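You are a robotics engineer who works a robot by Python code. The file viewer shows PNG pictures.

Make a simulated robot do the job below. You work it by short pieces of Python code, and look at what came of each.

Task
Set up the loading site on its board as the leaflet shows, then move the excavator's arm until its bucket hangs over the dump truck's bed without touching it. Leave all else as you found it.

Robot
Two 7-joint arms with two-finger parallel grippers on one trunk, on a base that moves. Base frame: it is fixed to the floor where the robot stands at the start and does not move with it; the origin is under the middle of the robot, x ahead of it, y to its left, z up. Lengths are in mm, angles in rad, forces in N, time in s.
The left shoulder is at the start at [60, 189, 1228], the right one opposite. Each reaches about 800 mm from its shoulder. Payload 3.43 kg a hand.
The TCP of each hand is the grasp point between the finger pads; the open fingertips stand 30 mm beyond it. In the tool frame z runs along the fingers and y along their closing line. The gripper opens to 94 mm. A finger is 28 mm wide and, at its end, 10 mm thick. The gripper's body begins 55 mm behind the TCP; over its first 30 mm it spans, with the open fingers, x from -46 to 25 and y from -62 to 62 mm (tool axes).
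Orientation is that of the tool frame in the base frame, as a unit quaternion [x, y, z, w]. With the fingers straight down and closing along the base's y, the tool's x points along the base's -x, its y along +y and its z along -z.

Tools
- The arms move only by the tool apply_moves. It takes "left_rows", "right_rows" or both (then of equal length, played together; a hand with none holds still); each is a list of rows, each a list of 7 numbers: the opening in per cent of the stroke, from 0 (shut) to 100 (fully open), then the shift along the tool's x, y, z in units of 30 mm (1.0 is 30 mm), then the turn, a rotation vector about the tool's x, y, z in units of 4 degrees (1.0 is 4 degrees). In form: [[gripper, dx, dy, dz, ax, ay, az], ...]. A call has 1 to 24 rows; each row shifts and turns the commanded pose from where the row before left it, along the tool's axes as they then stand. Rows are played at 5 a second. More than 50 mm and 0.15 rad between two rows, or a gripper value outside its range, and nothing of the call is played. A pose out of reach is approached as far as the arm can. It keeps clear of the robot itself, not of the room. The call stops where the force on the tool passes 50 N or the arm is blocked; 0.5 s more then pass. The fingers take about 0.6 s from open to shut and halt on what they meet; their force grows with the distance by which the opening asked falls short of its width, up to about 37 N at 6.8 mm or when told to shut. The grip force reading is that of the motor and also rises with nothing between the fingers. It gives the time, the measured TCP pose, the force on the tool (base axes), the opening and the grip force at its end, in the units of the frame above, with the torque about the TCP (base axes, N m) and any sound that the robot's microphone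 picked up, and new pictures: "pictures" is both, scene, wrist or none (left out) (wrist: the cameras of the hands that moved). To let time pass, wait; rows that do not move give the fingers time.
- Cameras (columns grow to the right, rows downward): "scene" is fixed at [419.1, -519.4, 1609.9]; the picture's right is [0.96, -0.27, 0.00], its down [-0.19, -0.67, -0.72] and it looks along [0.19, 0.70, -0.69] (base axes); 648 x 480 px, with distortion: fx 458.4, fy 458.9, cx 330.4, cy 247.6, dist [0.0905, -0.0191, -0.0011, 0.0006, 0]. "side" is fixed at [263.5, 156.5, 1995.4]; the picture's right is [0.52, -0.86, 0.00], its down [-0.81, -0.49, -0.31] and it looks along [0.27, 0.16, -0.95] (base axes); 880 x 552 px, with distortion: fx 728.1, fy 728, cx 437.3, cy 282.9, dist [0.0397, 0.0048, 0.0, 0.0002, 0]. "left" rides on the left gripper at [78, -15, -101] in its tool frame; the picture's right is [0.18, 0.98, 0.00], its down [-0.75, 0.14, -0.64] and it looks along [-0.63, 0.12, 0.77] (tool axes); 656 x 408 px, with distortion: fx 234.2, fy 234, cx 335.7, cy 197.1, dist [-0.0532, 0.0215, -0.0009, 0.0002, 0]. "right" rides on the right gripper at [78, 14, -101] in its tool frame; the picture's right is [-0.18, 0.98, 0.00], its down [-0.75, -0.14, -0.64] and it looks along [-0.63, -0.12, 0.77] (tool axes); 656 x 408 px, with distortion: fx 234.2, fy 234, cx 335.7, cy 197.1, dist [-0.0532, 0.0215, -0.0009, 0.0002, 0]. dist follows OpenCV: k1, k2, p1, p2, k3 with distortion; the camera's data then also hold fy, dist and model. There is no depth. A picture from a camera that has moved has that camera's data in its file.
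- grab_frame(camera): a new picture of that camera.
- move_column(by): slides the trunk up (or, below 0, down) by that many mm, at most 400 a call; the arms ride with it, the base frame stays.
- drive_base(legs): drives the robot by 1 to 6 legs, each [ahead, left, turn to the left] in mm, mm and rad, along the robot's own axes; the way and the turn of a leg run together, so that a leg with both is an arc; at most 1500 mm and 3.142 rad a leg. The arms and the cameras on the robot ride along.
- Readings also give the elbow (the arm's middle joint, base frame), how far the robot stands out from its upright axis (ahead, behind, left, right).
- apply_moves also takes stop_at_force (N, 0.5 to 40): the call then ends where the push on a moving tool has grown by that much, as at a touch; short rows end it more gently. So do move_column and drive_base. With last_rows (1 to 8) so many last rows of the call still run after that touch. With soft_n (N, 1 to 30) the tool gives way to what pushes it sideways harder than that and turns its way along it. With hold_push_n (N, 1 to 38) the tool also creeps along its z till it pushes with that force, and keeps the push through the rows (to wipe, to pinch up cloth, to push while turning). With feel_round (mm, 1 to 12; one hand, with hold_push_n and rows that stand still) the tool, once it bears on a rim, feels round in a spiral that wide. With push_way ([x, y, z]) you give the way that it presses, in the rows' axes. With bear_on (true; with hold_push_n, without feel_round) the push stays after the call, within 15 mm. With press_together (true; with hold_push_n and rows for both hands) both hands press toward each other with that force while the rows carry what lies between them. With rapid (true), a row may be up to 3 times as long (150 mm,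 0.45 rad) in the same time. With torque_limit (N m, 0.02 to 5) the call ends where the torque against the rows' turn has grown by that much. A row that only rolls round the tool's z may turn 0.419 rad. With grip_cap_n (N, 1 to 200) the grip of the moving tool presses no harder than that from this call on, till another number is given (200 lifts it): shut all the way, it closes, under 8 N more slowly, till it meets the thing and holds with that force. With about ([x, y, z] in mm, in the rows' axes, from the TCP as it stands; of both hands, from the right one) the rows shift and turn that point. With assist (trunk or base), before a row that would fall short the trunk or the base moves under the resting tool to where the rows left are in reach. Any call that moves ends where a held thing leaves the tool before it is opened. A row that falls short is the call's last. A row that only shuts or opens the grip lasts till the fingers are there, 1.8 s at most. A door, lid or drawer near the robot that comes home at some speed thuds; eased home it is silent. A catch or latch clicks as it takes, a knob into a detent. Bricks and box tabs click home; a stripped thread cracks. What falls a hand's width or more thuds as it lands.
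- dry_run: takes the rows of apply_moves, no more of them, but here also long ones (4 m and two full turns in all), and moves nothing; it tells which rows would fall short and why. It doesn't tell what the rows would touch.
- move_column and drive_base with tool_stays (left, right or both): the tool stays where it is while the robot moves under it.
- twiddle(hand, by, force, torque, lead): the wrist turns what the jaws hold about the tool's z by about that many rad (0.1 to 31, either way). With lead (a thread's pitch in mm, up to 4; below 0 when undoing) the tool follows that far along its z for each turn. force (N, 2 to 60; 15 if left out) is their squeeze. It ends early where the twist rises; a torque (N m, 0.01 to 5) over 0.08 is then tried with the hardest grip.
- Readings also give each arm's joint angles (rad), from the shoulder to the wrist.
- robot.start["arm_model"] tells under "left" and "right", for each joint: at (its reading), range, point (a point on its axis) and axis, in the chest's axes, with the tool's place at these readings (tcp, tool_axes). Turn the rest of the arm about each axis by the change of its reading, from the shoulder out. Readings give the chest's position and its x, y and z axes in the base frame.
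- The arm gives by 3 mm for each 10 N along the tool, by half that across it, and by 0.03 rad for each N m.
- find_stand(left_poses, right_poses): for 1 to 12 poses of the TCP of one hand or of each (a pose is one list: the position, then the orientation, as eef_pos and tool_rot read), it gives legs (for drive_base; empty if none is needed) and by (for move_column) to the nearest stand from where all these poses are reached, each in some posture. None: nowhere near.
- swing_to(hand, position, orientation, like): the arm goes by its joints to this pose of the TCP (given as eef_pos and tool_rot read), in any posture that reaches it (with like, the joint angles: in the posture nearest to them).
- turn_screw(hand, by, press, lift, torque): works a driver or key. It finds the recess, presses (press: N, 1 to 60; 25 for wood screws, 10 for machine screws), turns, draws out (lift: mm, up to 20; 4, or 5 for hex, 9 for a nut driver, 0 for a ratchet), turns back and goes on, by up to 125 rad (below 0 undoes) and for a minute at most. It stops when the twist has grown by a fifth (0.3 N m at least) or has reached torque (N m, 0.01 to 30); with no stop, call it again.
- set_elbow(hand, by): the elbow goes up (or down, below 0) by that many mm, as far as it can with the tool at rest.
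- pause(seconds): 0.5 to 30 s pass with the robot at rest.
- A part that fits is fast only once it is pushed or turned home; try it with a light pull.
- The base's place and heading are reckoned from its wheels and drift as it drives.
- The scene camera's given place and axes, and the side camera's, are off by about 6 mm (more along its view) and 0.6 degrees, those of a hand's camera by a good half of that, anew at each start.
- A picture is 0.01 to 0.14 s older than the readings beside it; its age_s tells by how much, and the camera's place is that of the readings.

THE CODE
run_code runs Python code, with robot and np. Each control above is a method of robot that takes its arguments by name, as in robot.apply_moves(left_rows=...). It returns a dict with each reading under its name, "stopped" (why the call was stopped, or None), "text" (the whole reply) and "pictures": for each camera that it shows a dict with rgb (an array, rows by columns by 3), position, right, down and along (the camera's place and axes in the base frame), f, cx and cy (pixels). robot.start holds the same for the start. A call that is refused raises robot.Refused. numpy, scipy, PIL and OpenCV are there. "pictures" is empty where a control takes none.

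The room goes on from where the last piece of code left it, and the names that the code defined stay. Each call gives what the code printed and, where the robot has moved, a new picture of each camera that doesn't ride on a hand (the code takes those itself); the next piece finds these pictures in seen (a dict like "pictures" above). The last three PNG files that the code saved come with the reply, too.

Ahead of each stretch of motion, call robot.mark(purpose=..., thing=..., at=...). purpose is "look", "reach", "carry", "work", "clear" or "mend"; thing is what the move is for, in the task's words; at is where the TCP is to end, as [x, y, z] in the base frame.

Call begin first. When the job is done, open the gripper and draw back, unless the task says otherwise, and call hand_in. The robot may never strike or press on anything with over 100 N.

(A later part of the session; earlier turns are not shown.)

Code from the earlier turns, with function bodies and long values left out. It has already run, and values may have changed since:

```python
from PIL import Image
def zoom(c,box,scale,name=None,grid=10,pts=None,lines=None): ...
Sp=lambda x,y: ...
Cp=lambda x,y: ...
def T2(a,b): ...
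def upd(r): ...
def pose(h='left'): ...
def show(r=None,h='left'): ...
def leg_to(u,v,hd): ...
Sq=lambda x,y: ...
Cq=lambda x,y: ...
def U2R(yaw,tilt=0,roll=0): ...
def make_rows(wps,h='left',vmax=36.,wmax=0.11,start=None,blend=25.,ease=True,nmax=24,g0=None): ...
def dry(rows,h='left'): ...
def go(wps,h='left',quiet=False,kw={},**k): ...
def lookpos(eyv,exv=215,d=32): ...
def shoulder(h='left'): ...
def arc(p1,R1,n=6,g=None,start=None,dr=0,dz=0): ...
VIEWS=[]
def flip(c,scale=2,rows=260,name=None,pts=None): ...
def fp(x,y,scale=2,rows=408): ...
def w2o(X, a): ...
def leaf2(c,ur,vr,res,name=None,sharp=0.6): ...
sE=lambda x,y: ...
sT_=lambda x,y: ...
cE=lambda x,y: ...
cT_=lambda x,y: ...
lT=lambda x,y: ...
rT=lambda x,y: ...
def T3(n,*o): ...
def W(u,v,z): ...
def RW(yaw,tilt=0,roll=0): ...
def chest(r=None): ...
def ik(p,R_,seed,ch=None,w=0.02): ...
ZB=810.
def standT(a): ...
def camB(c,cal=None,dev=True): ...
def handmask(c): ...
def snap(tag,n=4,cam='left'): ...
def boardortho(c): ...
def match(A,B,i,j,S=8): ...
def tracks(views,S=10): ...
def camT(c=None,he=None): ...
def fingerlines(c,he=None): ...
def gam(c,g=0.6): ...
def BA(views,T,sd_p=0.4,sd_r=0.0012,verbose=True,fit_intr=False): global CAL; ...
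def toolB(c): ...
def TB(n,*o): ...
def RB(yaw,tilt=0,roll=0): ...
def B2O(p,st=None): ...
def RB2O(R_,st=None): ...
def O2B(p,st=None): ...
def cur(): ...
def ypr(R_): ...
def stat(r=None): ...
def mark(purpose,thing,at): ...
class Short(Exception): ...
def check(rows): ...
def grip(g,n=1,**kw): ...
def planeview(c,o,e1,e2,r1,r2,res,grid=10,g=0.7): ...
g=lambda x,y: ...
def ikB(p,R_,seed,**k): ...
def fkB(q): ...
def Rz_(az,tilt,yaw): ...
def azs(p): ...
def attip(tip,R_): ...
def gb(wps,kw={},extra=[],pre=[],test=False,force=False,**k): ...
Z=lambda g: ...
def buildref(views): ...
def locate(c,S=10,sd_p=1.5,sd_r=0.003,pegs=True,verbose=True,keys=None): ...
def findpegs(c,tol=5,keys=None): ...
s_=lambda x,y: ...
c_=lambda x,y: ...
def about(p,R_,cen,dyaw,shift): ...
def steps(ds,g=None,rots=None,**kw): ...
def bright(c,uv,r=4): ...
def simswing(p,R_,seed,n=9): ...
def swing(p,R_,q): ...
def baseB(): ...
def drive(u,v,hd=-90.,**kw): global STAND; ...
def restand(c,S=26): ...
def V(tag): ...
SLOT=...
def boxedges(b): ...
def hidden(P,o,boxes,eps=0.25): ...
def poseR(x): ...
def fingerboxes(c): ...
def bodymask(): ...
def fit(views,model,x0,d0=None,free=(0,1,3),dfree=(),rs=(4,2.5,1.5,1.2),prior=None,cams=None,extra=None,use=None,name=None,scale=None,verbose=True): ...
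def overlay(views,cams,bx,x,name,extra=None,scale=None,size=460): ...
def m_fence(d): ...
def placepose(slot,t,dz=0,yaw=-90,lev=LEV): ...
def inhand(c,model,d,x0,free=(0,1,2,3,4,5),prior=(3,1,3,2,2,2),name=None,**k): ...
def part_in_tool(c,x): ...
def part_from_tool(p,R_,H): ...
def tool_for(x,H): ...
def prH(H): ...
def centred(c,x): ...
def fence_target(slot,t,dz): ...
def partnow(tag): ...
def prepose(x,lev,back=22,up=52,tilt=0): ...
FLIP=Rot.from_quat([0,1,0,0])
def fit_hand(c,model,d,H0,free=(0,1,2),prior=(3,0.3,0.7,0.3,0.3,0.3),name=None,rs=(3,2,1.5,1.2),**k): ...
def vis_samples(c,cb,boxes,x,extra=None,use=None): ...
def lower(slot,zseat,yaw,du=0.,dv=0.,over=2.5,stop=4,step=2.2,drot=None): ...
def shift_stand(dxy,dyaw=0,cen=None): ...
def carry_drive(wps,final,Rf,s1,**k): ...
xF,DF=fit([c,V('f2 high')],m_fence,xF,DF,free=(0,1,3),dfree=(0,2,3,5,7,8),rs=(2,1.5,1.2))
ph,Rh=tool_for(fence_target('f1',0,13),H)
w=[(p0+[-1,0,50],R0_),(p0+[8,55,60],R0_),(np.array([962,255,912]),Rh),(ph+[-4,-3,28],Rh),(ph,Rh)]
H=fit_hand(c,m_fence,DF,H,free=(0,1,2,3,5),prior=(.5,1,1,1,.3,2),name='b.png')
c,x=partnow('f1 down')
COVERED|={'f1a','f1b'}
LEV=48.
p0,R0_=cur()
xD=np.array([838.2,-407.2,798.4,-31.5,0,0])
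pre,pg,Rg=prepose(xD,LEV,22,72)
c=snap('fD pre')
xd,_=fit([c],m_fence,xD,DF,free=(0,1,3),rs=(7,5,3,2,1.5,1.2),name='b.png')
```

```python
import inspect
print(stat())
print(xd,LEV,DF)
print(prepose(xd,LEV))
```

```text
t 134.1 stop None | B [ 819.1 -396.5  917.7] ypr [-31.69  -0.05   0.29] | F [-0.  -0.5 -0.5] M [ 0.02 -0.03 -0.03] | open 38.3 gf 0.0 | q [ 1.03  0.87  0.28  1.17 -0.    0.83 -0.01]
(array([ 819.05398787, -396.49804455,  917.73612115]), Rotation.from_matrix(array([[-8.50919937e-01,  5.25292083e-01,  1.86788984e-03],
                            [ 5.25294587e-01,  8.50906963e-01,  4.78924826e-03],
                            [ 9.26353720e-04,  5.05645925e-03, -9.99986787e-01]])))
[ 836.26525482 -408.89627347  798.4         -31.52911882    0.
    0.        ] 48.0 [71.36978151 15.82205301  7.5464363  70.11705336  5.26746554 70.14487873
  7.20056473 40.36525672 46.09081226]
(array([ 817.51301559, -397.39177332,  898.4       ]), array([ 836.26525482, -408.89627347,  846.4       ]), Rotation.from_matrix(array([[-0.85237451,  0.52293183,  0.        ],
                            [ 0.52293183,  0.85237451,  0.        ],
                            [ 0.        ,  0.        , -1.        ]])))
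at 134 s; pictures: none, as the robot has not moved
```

```python
flip(VIEWS[-1],2.2,300,'a.png')
```

```text
at 134 s; pictures: a.png
```

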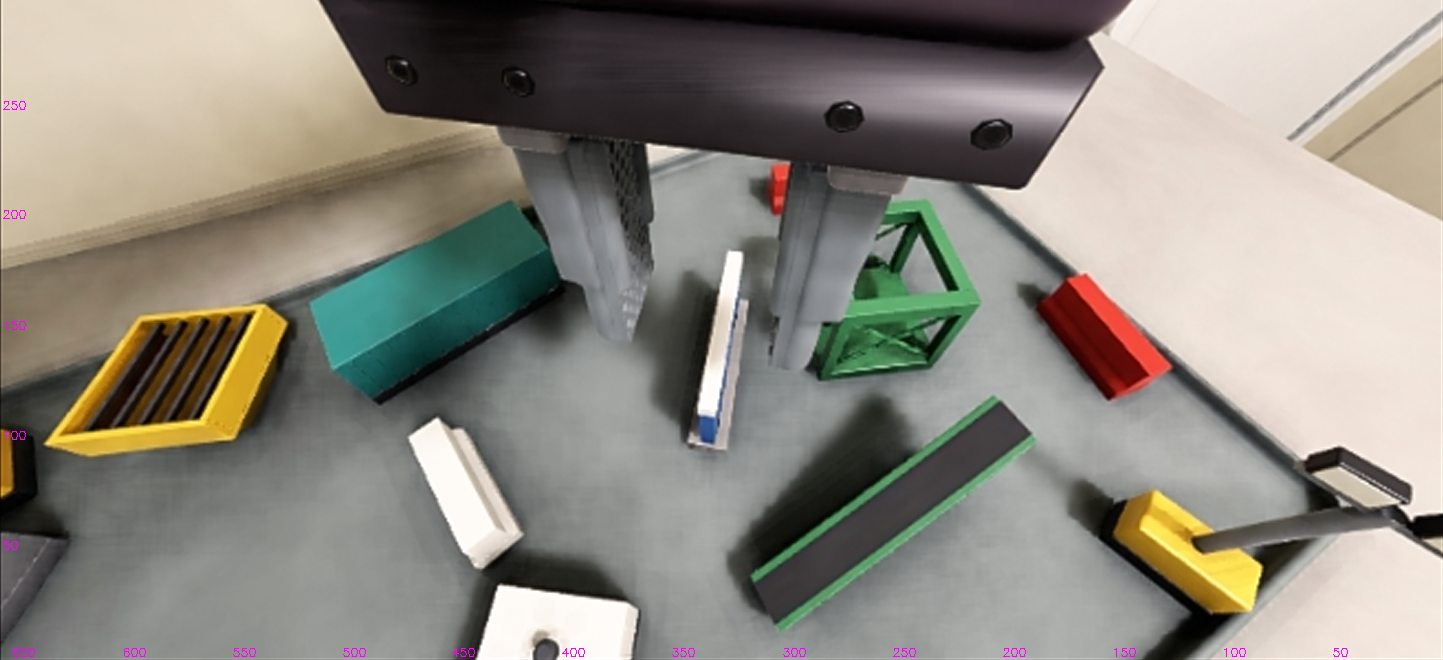

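```python
_,pg,Rg=prepose(xd,LEV)
mark('reach','fence panel',pg)
p0,_=cur()
mid=pg+np.array([0,0,30])
r=gb([(mid,Rg,30),(pg,Rg,26)],vmax=26,blend=10,kw=dict(stop_at_force=8))
c=snap('fD at')
x,_=fit([c],m_fence,xd,DF,name='b.png')
print((toolB(c)[1].inv().apply(x[:3]-toolB(c)[0])).round(2))
flip(c,2.2,260,'a.png')
```

```text
t 137.5 stop None | B [ 834.4 -408.5  845.4] ypr [-3.174e+01 -1.900e-01 -3.000e-02] | F [ 0.5 -0.1  0.1] M [-0.01 -0.04 -0.  ] | open 24.9 gf 0.1 | q [ 1.03  1.11  0.25  0.98  0.    0.81 -0.01]
    rows 4 miss [-1.9  0.4 -1. ] [ 0.07  0.17 -0.21]
fit [ 834.26 -409.83  798.4   -31.36    0.      0.  ] dims [71.37 15.82  7.55 70.12  5.27 70.14  7.2  40.37 46.09] n [275] med 0.33 sd [0.04 0.04 0.09]
[-0.79 -1.19 46.96]
at 138 s; pictures: scene, side, b.png, a.png
```

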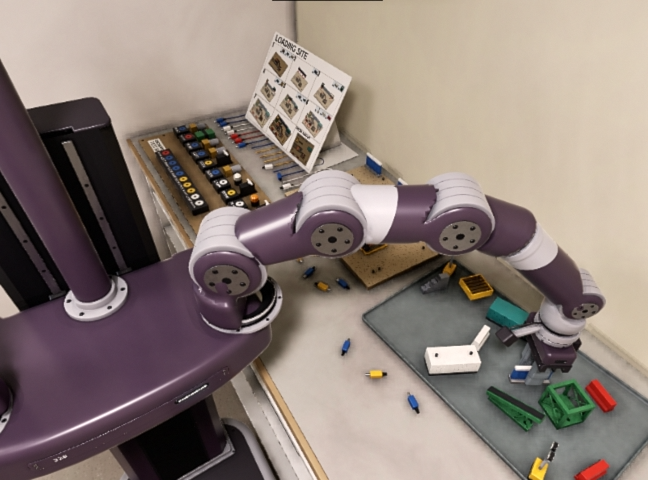

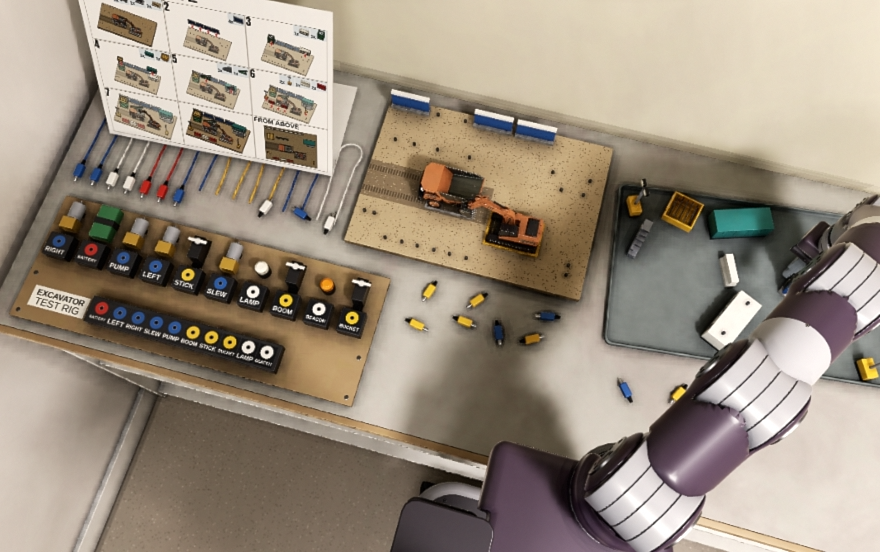

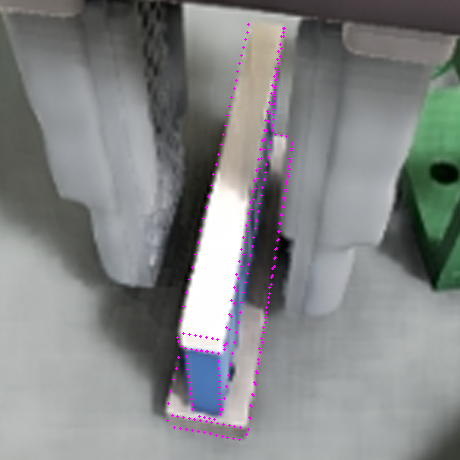

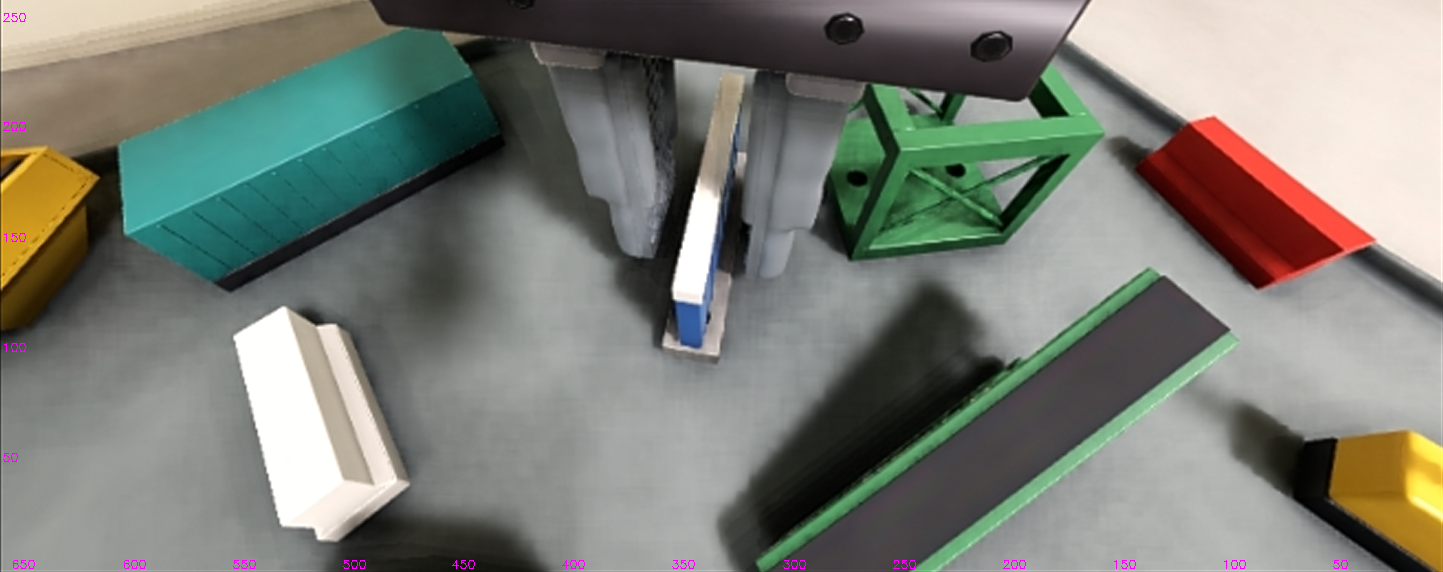

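```python
grip(0,grip_cap_n=15)
c=snap('fD gripped')
H=fit_hand(c,m_fence,DF,(np.array([0,0,47.]),FLIP.inv()),name='b.png')
print(part_from_tool(*toolB(c),H).round(2))
# plan of carry
xt=fence_target('f2',8.3,13); ph,Rh=tool_for(xt,H); print(ph.round(1),ypr(Rh))
print(O2B(shoulder()))
```

```text
t 138.7 stop None | B [ 835.1 -409.2  847.2] ypr [-3.174e+01 -1.000e-02 -9.000e-02] | F [-0.7  1.1  0.8] M [ 0.02 -0.03  0.03] | open 9.3 gf 18.1 | q [ 1.03  1.11  0.24  0.98  0.    0.81 -0.01]
fit [-0.52 -0.93  2.89  0.    0.    0.  ] dims [71.37 15.82  7.55 70.12  5.27 70.14  7.2  40.37 46.09] n [154] med 0.36 sd [0.28 0.1  0.76]
in tool [ 0.52 -0.93 44.11] [0. 0. 0.]
[ 8.3407e+02 -4.0974e+02  8.0307e+02 -3.1740e+01  1.0000e-02 -9.0000e-02]
[980.6 238.3 866.8] [-90.   -0.    8.3]
[ 386.29072486 -137.4595245  1143.79283964]
at 139 s; pictures: scene, side, b.png
```

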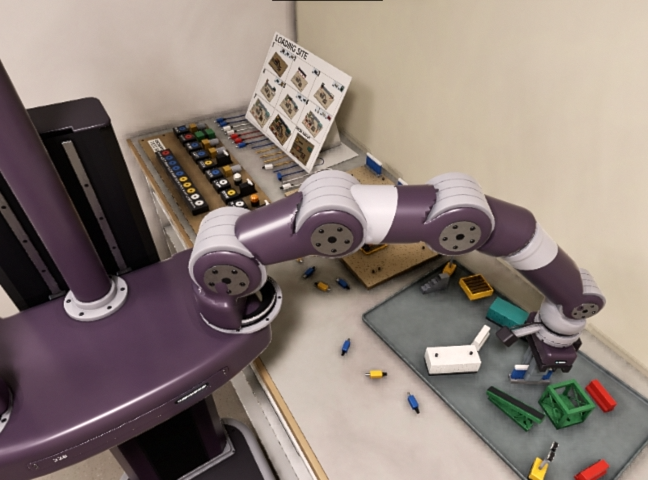

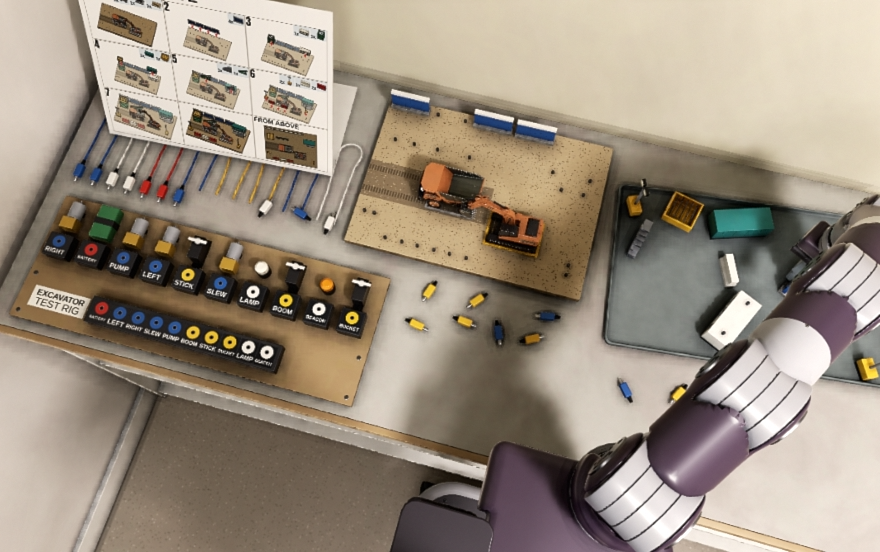

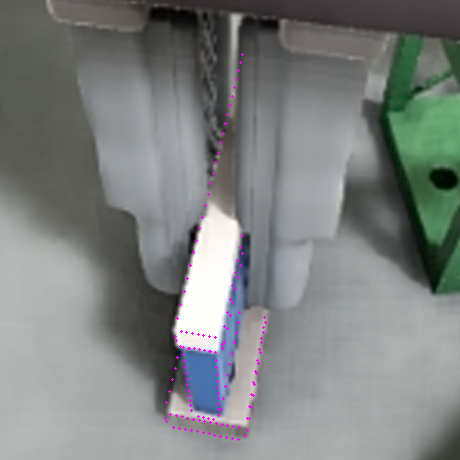

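```python
H=fit_hand(c,m_fence,DF,(np.array([0,0,47.7]),FLIP.inv()),free=(0,1,2,3,4,5),prior=(3,1,0.3,2,1,1),name='b.png')
im=zoom(gam(c,0.7),(280,70,400,240),5,grid=0)[::-1,::-1]
Image.fromarray(im.copy()).save('a.png')
print([(v['tag'],v['open']) for v in VIEWS[-30:]])
```

```text
fit [ 0.82 -0.91  0.08  0.5  -0.07 -1.08] dims [71.37 15.82  7.55 70.12  5.27 70.14  7.2  40.37 46.09] n [158] med 0.18 sd [0.11 0.1  0.25 0.15 0.12 0.12]
in tool [-0.82 -0.91 47.62] [ 1.08 -0.08 -0.5 ]
[('truck down2', 52.9), ('truck down3', 52.9), ('truck down4', 52.9), ('truck down5', 52.9), ('exc pre', 72.2), ('exc at', 66.0), ('exc held', 43.2), ('exc hover', 43.2), ('exc down', 43.2), ('fA pre', 42.2), ('fA held', 5.3), ('f4 hover', 5.3), ('f4 down', 5.3), ('f4 rel', 26.1), ('fB pre', 38.4), ('fB held', 5.0), ('f3 hover', 5.0), ('f3 down', 5.0), ('f3 rel', 28.1), ('fC pre', 36.9), ('fC held', 5.2), ('f2 high', 0.0), ('fF pre', 92.0), ('fF held', 70.6), ('f1 hover', 70.5), ('f1 down', 70.5), ('f1 rel', 84.4), ('fD pre', 38.3), ('fD at', 24.9), ('fD gripped', 9.3)]
at 139 s; pictures: b.png, a.png
```

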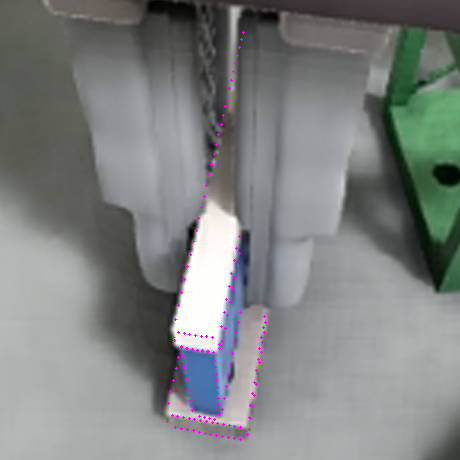

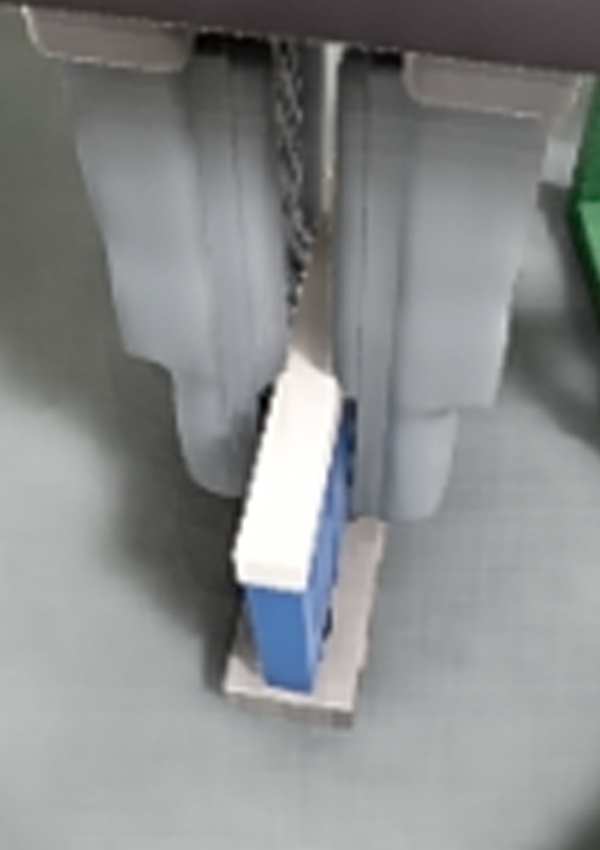

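```python
r=upd(robot.pause(seconds=0.5)); stat(r)
c=snap('fD gripped2')
im=zoom(gam(c,0.7),(280,70,400,260),5,grid=0)[::-1,::-1]
im2=zoom(gam(V('fB held'),0.7),(280,70,400,260),5,grid=0)[::-1,::-1]
Image.fromarray(np.hstack([im,im2])).save('a.png')
```

```text
t 139.2 stop None | B [ 835.  -409.2  847.2] ypr [-31.74  -0.    -0.06] | F [ 0.6 -0.1  0.9] M [-0.06  0.03  0.02] | open 9.3 gf 18.1 | q [ 1.03  1.11  0.24  0.98  0.    0.81 -0.01]
at 139 s; pictures: scene, side, a.png
```

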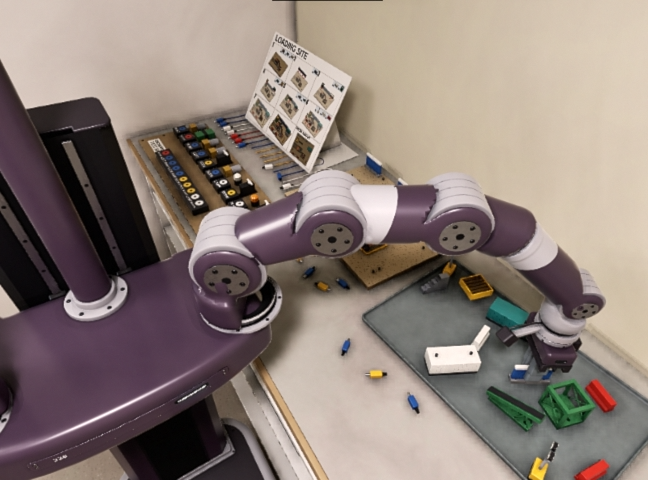

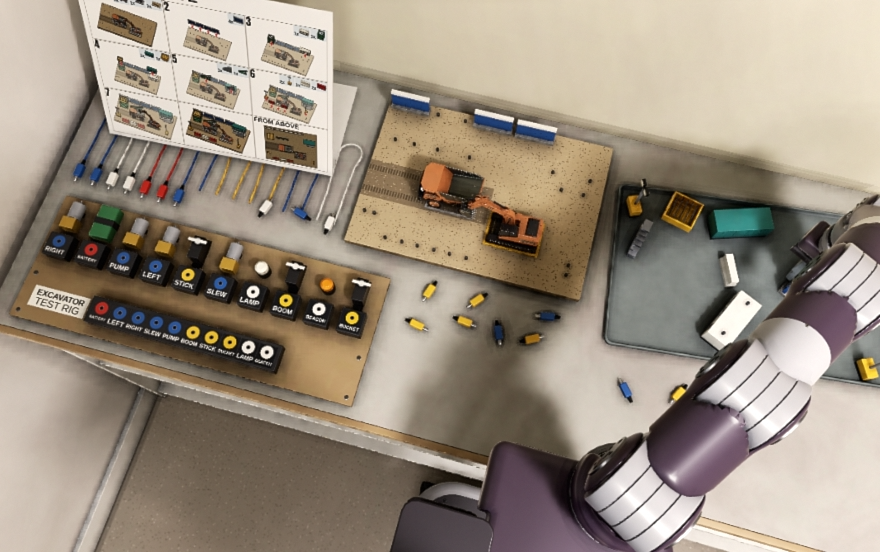

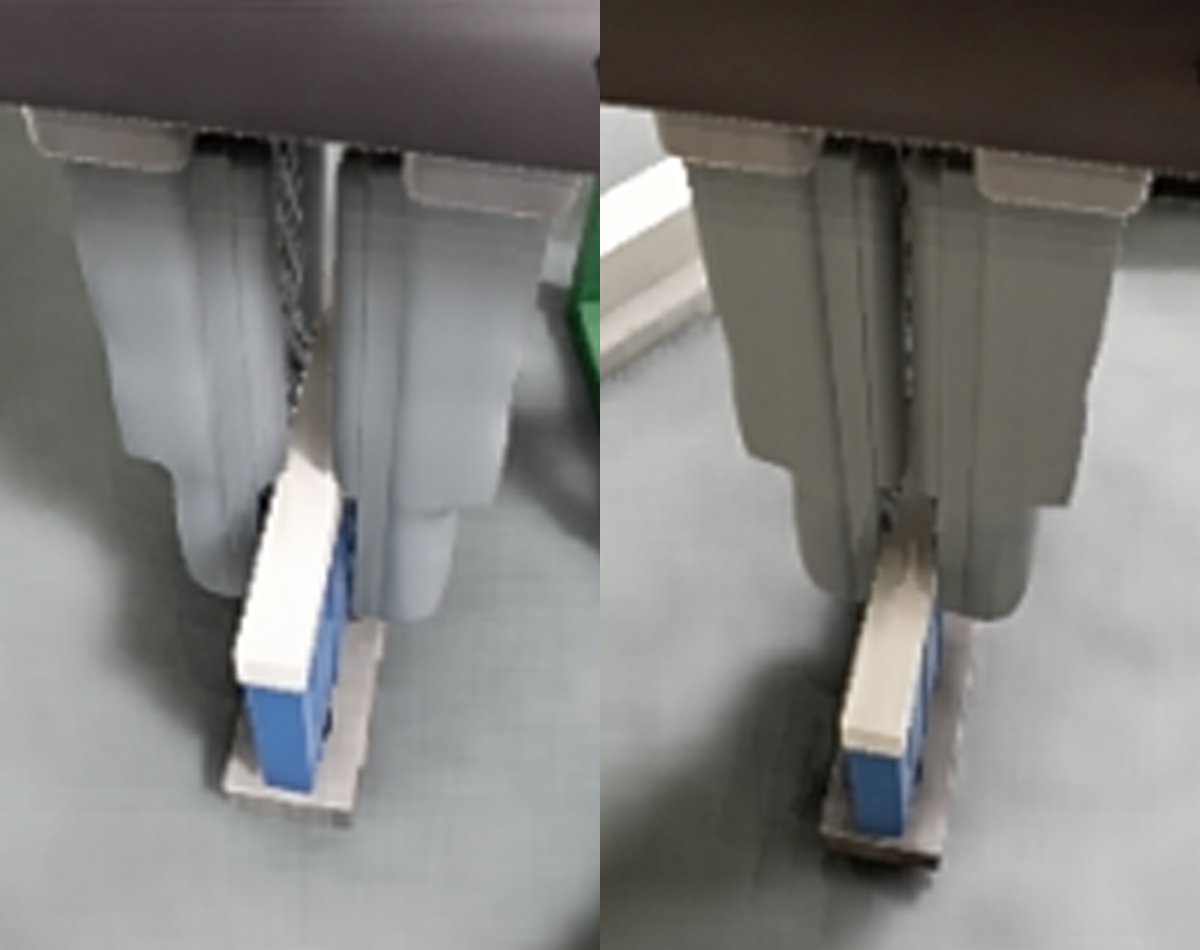

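```python
xt=fence_target('f2',8.3,13); ph,Rh=tool_for(xt,H); print(ph.round(1),ypr(Rh))
mark('carry','fence panel',ph)
p0,R0_=cur()
r=carry_drive([(p0+[0,0,45],R0_,0),(p0+[20,60,95],Rz_(azs(p0),3,-45),0)],[950,236,950],Rh,(386,195),g=0)
c=snap('f2 high2')
restand(c)
H=fit_hand(c,m_fence,DF,H,free=(0,1,2,3,4,5),prior=(3,1,1.5,2,1,2),name='b.png')
flip(c,2.2,260,'a.png')
```

```text
[979.2 239.6 870.1] [-90.48  -0.15   9.38]
before the drive at [950.4 -98.2 950. ]
t 143.2 stop None | B [952.6 -97.8 949.1] ypr [-9.03e+01  7.00e-02  9.67e+00] | F [ 0.6 -0.3  0.5] M [-0.01  0.02  0.03] | open 9.3 gf 18.4 | q [ 1.65  0.93  0.21  1.01  0.02  0.82 -1.66]
    rows 15 miss [ 2.2  0.4 -0.9] [-0.23 -0.29  0.36]
t 145.5 stop None | B [952.5 229.3 949.8] ypr [-90.88  -0.12   9.58] | F [-0.  -0.4 -0.1] M [ 0.01 -0.   -0.02] | open 9.3 gf 18.2 | q [ 1.65  0.93  0.21  1.01  0.02  0.82 -1.67]
base [196.  255.5 -90.3] shoulder [ 389.7  194.8 1142.3] stand 6
restand 81 inl 76 shift [-1.2 -3.9] -0.4
restand 88 inl 81 shift [-0.1 -0. ] -0.0
base [196.5 254.8 -90. ] shoulder [ 390.7  195.4 1142.3]
fit [ 0.38  0.46 -0.5   0.77 -0.09  0.03] dims [71.37 15.82  7.55 70.12  5.27 70.14  7.2  40.37 46.09] n [154] med 0.32 sd [0.25 0.15 0.92 0.21 0.18 0.16]
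in tool [-1.2  -0.45 48.13] [ 1.05 -0.16 -1.27]
at 146 s; pictures: scene, side, b.png, a.png
```

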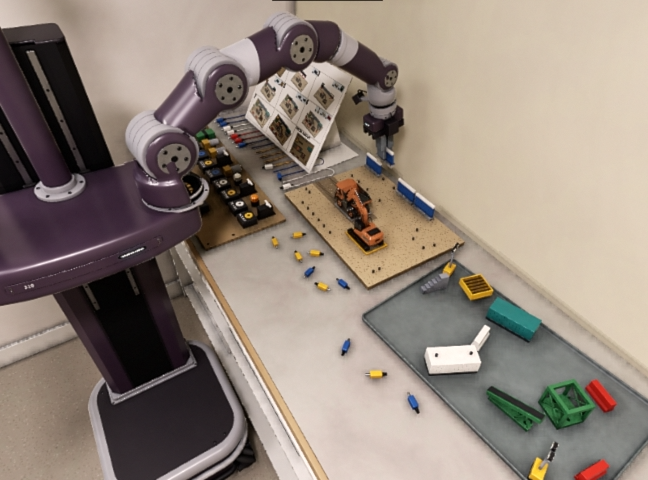

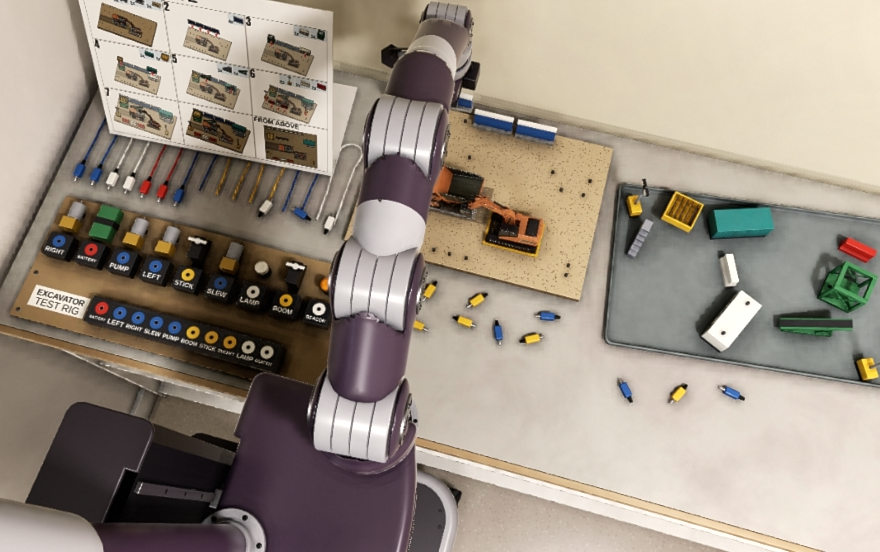

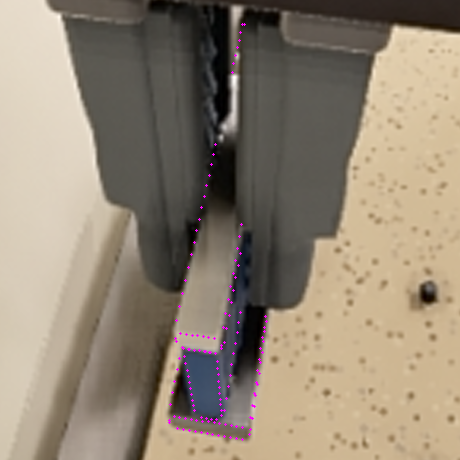

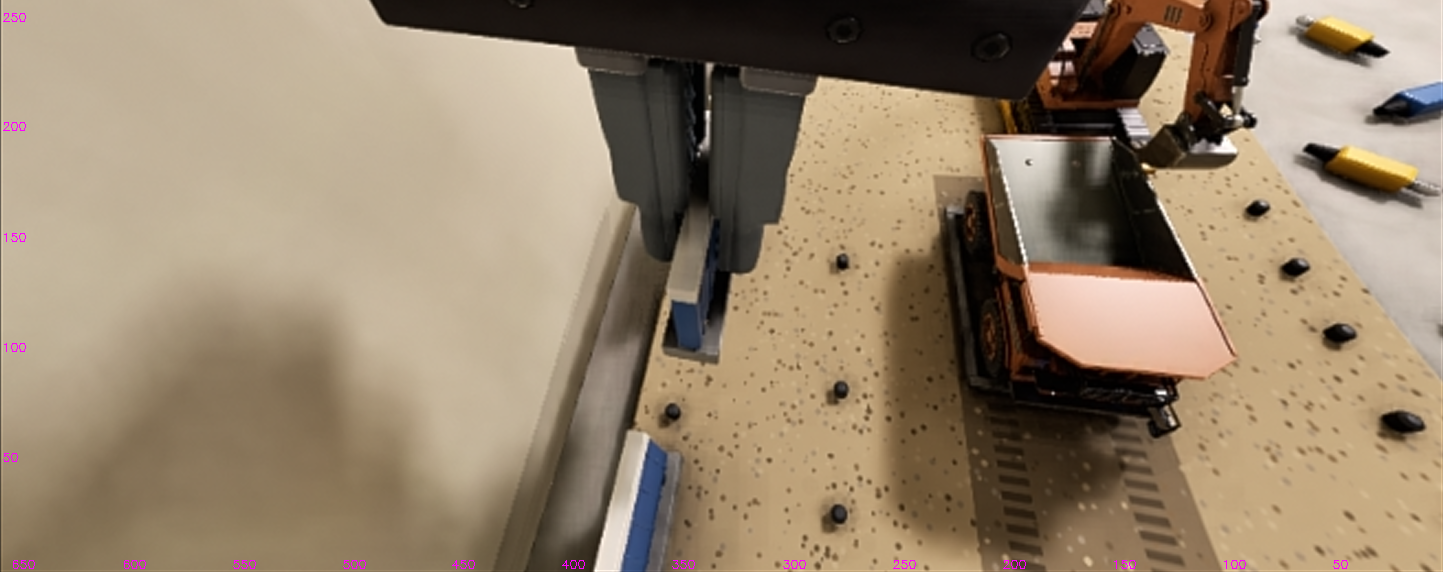

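```python
locate(c)
H=fit_hand(c,m_fence,DF,(np.array([-1.0,-0.7,47.8]),H[1]),free=(0,1,3,4,5),prior=(3,1,0.3,2,1,2))
xt=fence_target('f2',7.8,13); ph,Rh=tool_for(xt,H); print(ph.round(1),ypr(Rh))
r=gb([(ph+[-8,0,45],Rh,0),(ph,Rh,0)],vmax=24,blend=10,kw=dict(stop_at_force=6))
c,x=partnow('f2 hover')
H=fit_hand(c,m_fence,DF,H,free=(0,1,3,4,5),prior=(3,1,0.3,2,1,2),name='b.png')
print(part_from_tool(*toolB(c),H).round(2),SLOT['f2'])
flip(c,2.2,260,'a.png')
```

```text
locate f2 high2 patches 84 pegs 8 med 0.1 inl 81 dev [-0.55  0.54 -0.95] [-0.17 -0.1  -0.03] -> tool [952.82 234.18 949.09] [-9.051e+01  5.000e-02  9.680e+00]
fit [ 0.12  0.37  0.    0.24 -0.05  0.05] dims [71.37 15.82  7.55 70.12  5.27 70.14  7.2  40.37 46.09] n [152] med 0.33 sd [0.09 0.11 0.18 0.12 0.15]
in tool [-1.11 -0.33 47.81] [ 1.   -0.2  -1.51]
[979.1 239.7 870.3] [-91.47  -0.42   8.79]
t 149.3 stop None | B [978.8 240.1 871.2] ypr [-91.22  -0.34   8.9 ] | F [-0.1 -1.2 -0.7] M [0.02 0.02 0.03] | open 9.3 gf 18.0 | q [ 1.66  1.25  0.13  0.75  0.01  0.85 -1.68]
    rows 5 miss [-0.3  0.4  0.9] [-0.09 -0.11  0.25]
locate f2 hover patches 40 pegs 2 med 0.1 inl 40 dev [ 0.16  1.86 -0.91] [-0.1   0.09 -0.07] -> tool [978.72 241.79 870.38] [-91.29  -0.23   8.81]
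   part [ 9.8570e+02  2.4071e+02  8.2308e+02 -8.9830e+01 -1.9000e-01  7.8200e+00]
fit [-0.03  0.19  0.    0.2  -0.01  0.07] dims [71.37 15.82  7.55 70.12  5.27 70.14  7.2  40.37 46.09] n [142] med 0.31 sd [0.09 0.11 0.2  0.13 0.14]
in tool [-1.08 -0.14 47.81] [ 0.93 -0.21 -1.71]
[ 9.8588e+02  2.4074e+02  8.2311e+02 -8.9630e+01 -2.3000e-01  7.8800e+00] (986.05, 238.8)
at 149 s; pictures: scene, side, b.png, a.png
```

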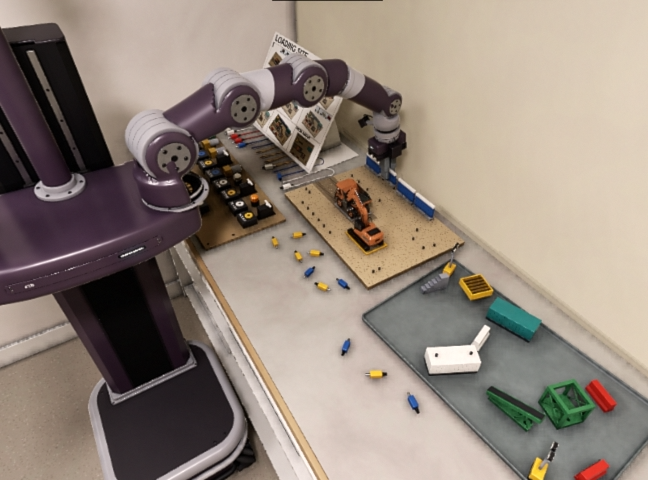

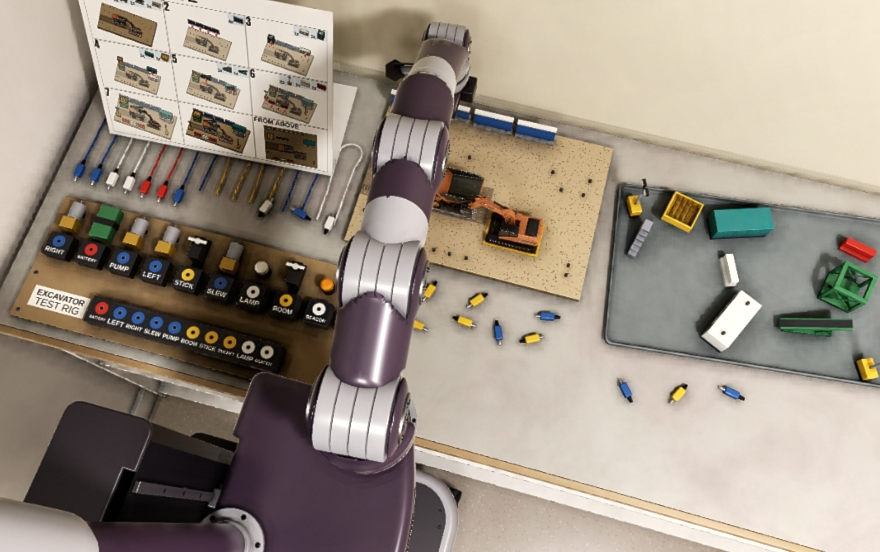

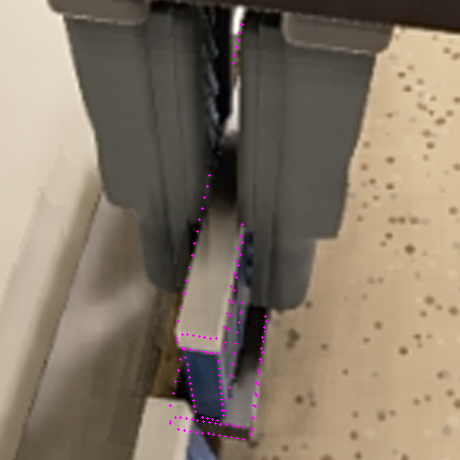

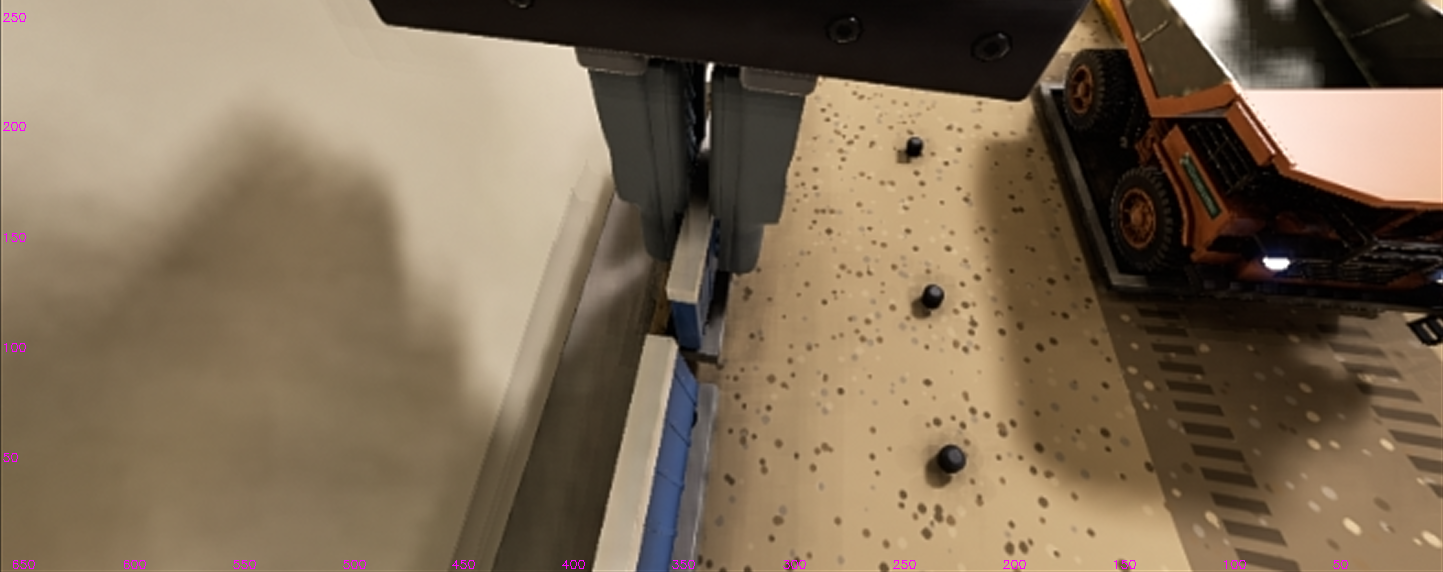

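```python
r=lower('f2',ZB,-89.9,du=0.3,over=1.5)
c,x=partnow('f2 down')
H2=fit_hand(c,m_fence,DF,H,free=(0,1,2,3,4,5),prior=(3,1,1,2,1,2),name='b.png')
print(part_from_tool(*toolB(c),H2).round(2),SLOT['f2'])
flip(c,2.2,260,'a.png')
```

```text
corr [ 0.47 -1.91  0.  ] -0.27 down 14.6
t 151.1 stop stopped in row 6 (left hand): the force on the tool changed by as much as was asked; the commanded pose now lies on the row's line, as far along as the tool got | B [980.1 239.3 862.7] ypr [-91.49  -0.4    8.75] | F [ 0.5  0.2 -0.2] M [-0.04 -0.03  0.1 ] | open 9.3 gf 17.9 | q [ 1.65  1.27  0.13  0.73  0.01  0.86 -1.68]
    ["stopped in row 6 (left hand): the force on the tool changed by as much as was asked; the commanded pose now lies on the row's line, as far along as the tool got"]
locate f2 down patches 39 pegs 0 med 0.09 inl 39 dev [ 0.41  1.24 -0.06] [-0.19  0.07 -0.12] -> tool [980.25 240.12 862.88] [-91.61  -0.21   8.69]
   part [ 9.8730e+02  2.3901e+02  8.1559e+02 -8.9950e+01 -2.4000e-01  7.7500e+00]
fit [ 0.04 -0.36 -0.32  0.54  0.13 -0.62] dims [71.37 15.82  7.55 70.12  5.27 70.14  7.2  40.37 46.09] n [137] med 0.24 sd [0.22 0.12 0.77 0.14 0.17 0.16]
in tool [-1.13 -0.51 48.13] [ 1.56 -0.09 -2.25]
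[ 9.8698e+02  2.3897e+02  8.1522e+02 -8.9390e+01 -1.9000e-01  7.1300e+00] (986.05, 238.8)
at 151 s; pictures: scene, side, b.png, a.png
```

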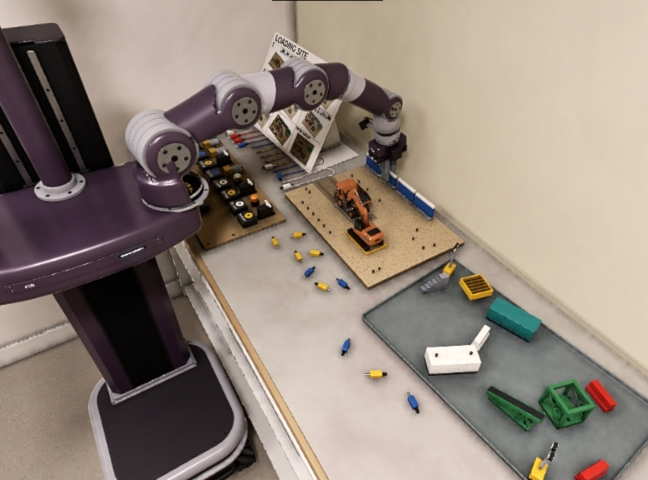

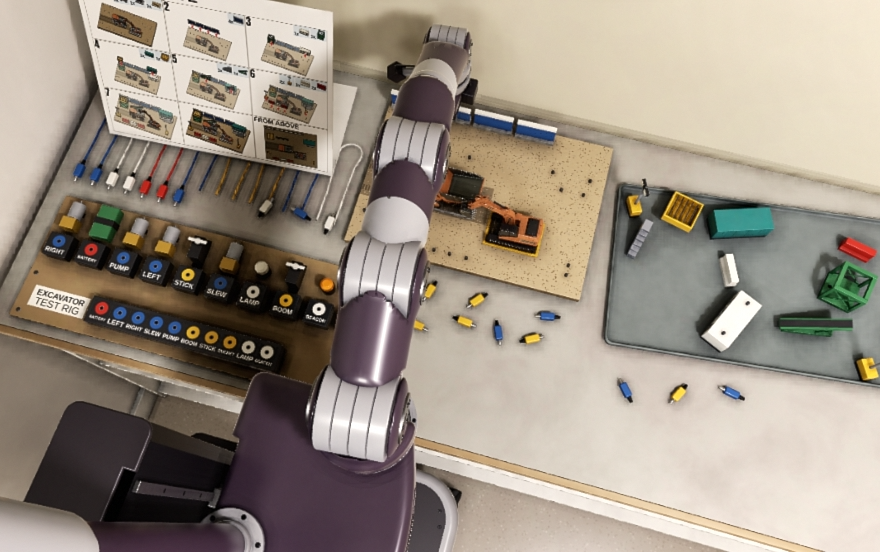

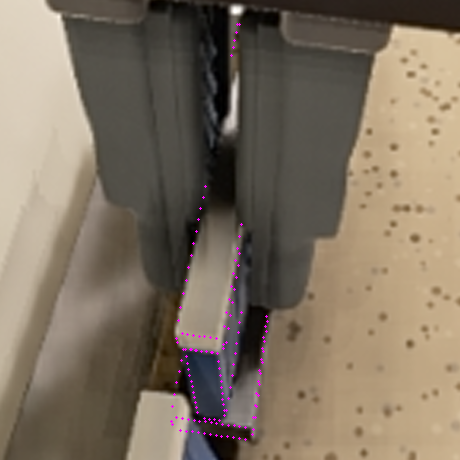

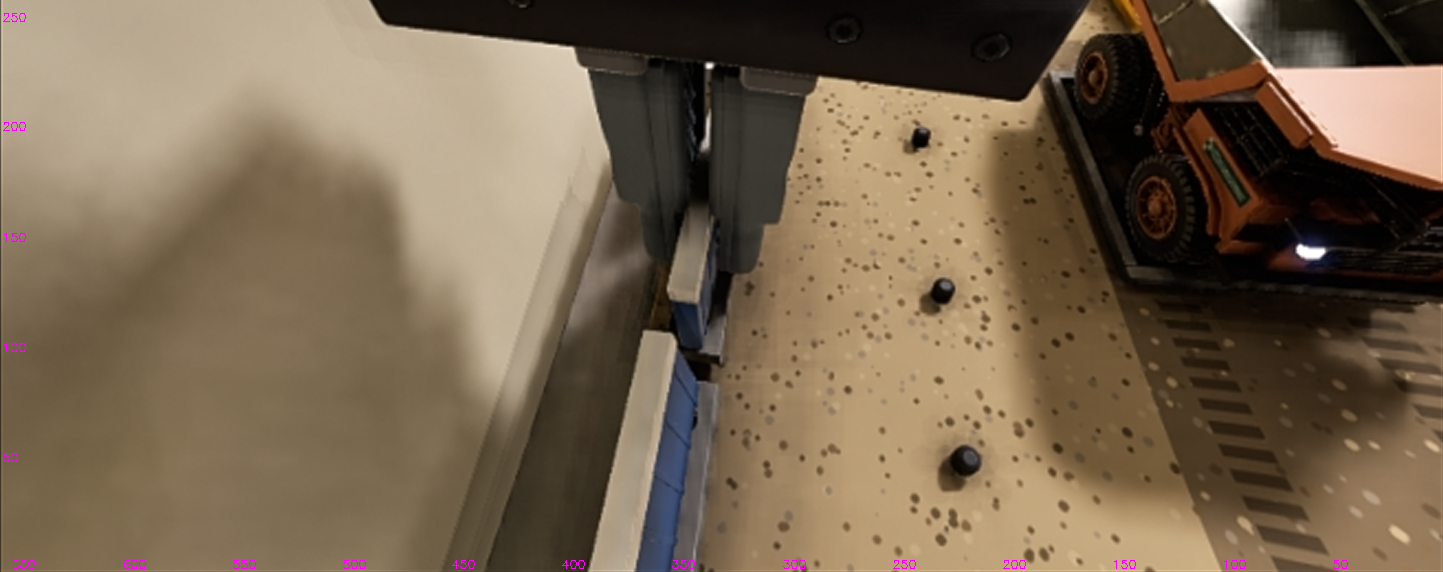

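```python
H=H2
r=steps([[-1.1,-0.1,0],[0,0,-1.2],[0,0,-1.6],[0,0,-1.6],[0,0,-1.4],[0,0,0]],rots=[[0,0,-0.3]]+[[0,0,0]]*5,stop_at_force=5)
c,x=partnow('f2 down2')
H2=fit_hand(c,m_fence,DF,H,free=(0,1,2,3,4,5),prior=(3,1,1,2,1,2),name='b.png')
print(part_from_tool(*toolB(c),H2).round(2),SLOT['f2'])
flip(c,2.2,260,'a.png')
```

```text
t 152.5 stop None | B [978.9 240.  859.4] ypr [-91.46  -0.4    8.92] | F [-0.2  1.2  4.1] M [-0.01  0.    0.24] | open 9.3 gf 18.3 | q [ 1.65  1.28  0.13  0.73  0.01  0.84 -1.68]
locate f2 down2 patches 37 pegs 0 med 0.09 inl 37 dev [ 0.39 -0.15 -0.27] [-0.21  0.02 -0.21] -> tool [978.96 239.41 859.41] [-91.67  -0.19   8.9 ]
   part [ 9.8587e+02  2.3824e+02  8.1178e+02 -8.9450e+01 -2.2000e-01  7.3400e+00]
fit [-0.12  0.82 -0.15 -0.33  0.19  1.37] dims [71.37 15.82  7.55 70.12  5.27 70.14  7.2  40.37 46.09] n [136] med 0.28 sd [0.2  0.12 0.64 0.18 0.17 0.14]
in tool [-0.97  0.3  48.3 ] [ 0.2   0.12 -1.92]
[ 9.8670e+02  2.3837e+02  8.1174e+02 -8.9760e+01  2.0000e-02  8.7100e+00] (986.05, 238.8)
at 153 s; pictures: scene, side, b.png, a.png
```

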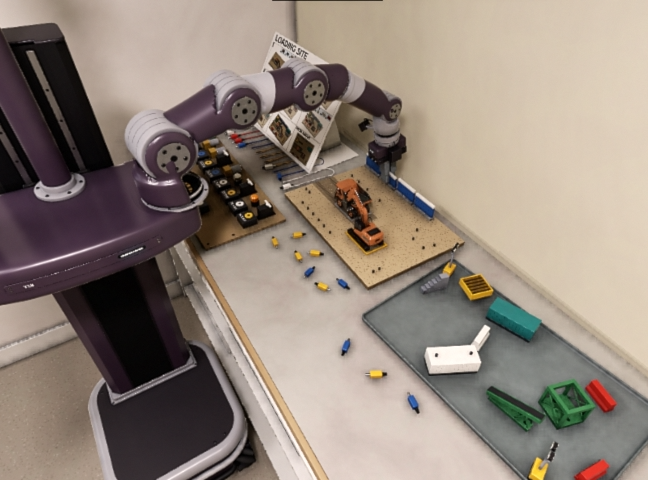

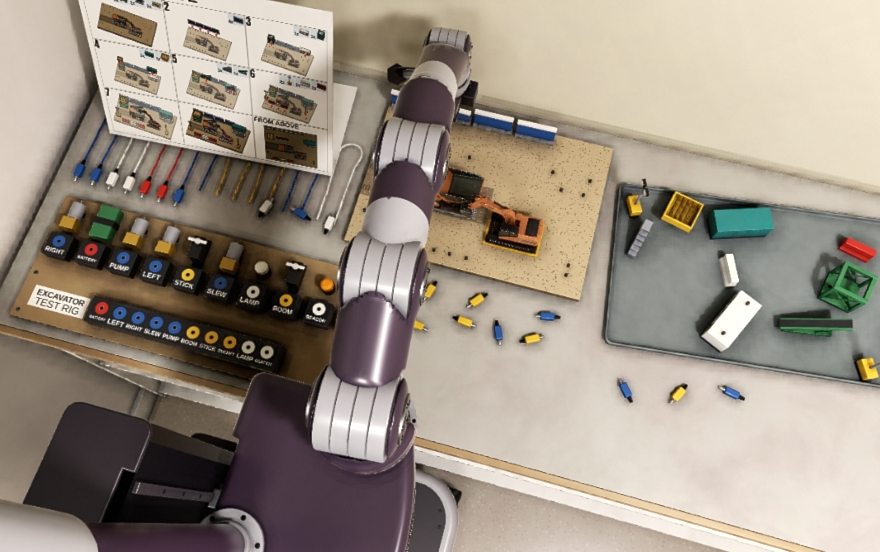

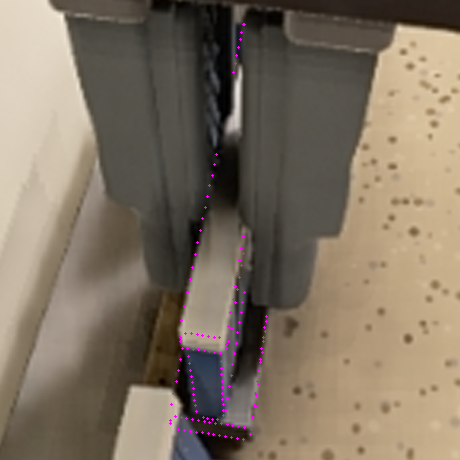

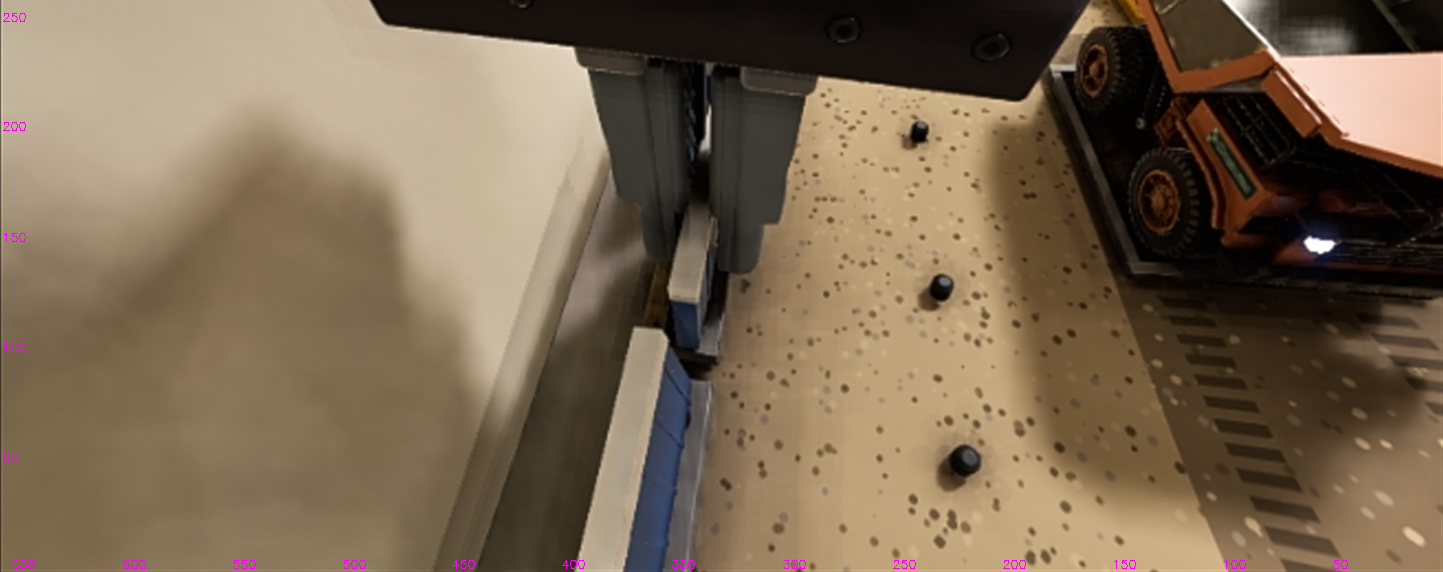

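```python
mark('clear','fence panel',cur()[0])
r=steps([[0,0,0],[0,0,0],[0,0,0]],g=[16,24,33])
c=snap('f2 rel'); locate(c)
x,_=fit([c],m_fence,np.r_[SLOT['f2'],ZB,-90,0,0],DF,free=(0,1,2,3,5),prior=[3,3,1.5,3,3,3],name='b.png')
COVERED|={'f2a','f2b'}; print(COVERED)
flip(c,2.2,260,'a.png')
```

```text
t 154.1 stop None | B [979.1 239.7 859.6] ypr [-91.36  -0.41   8.95] | F [-0.1 -0.3 -1.1] M [ 0.01 -0.01  0.03] | open 31.4 gf 0.1 | q [ 1.65  1.27  0.13  0.74  0.01  0.84 -1.68]
locate f2 rel patches 32 pegs 0 med 0.09 inl 32 dev [ 0.38 -0.17 -0.02] [-0.19 -0.02 -0.2 ] -> tool [979.21 239.08 859.86] [-91.56  -0.22   8.97]
fit [ 9.8619e+02  2.3848e+02  8.1031e+02 -9.0040e+01  0.0000e+00  4.7000e-01] dims [71.37 15.82  7.55 70.12  5.27 70.14  7.2  40.37 46.09] n [276] med 0.23 sd [0.07 0.1  0.21 0.09 0.11]
{'f2a', 'f1b', 'f3a', 'f4a', 'f4b', 'f3b', 'f2b', 'f1a'}
at 154 s; pictures: scene, side, b.png, a.png
```

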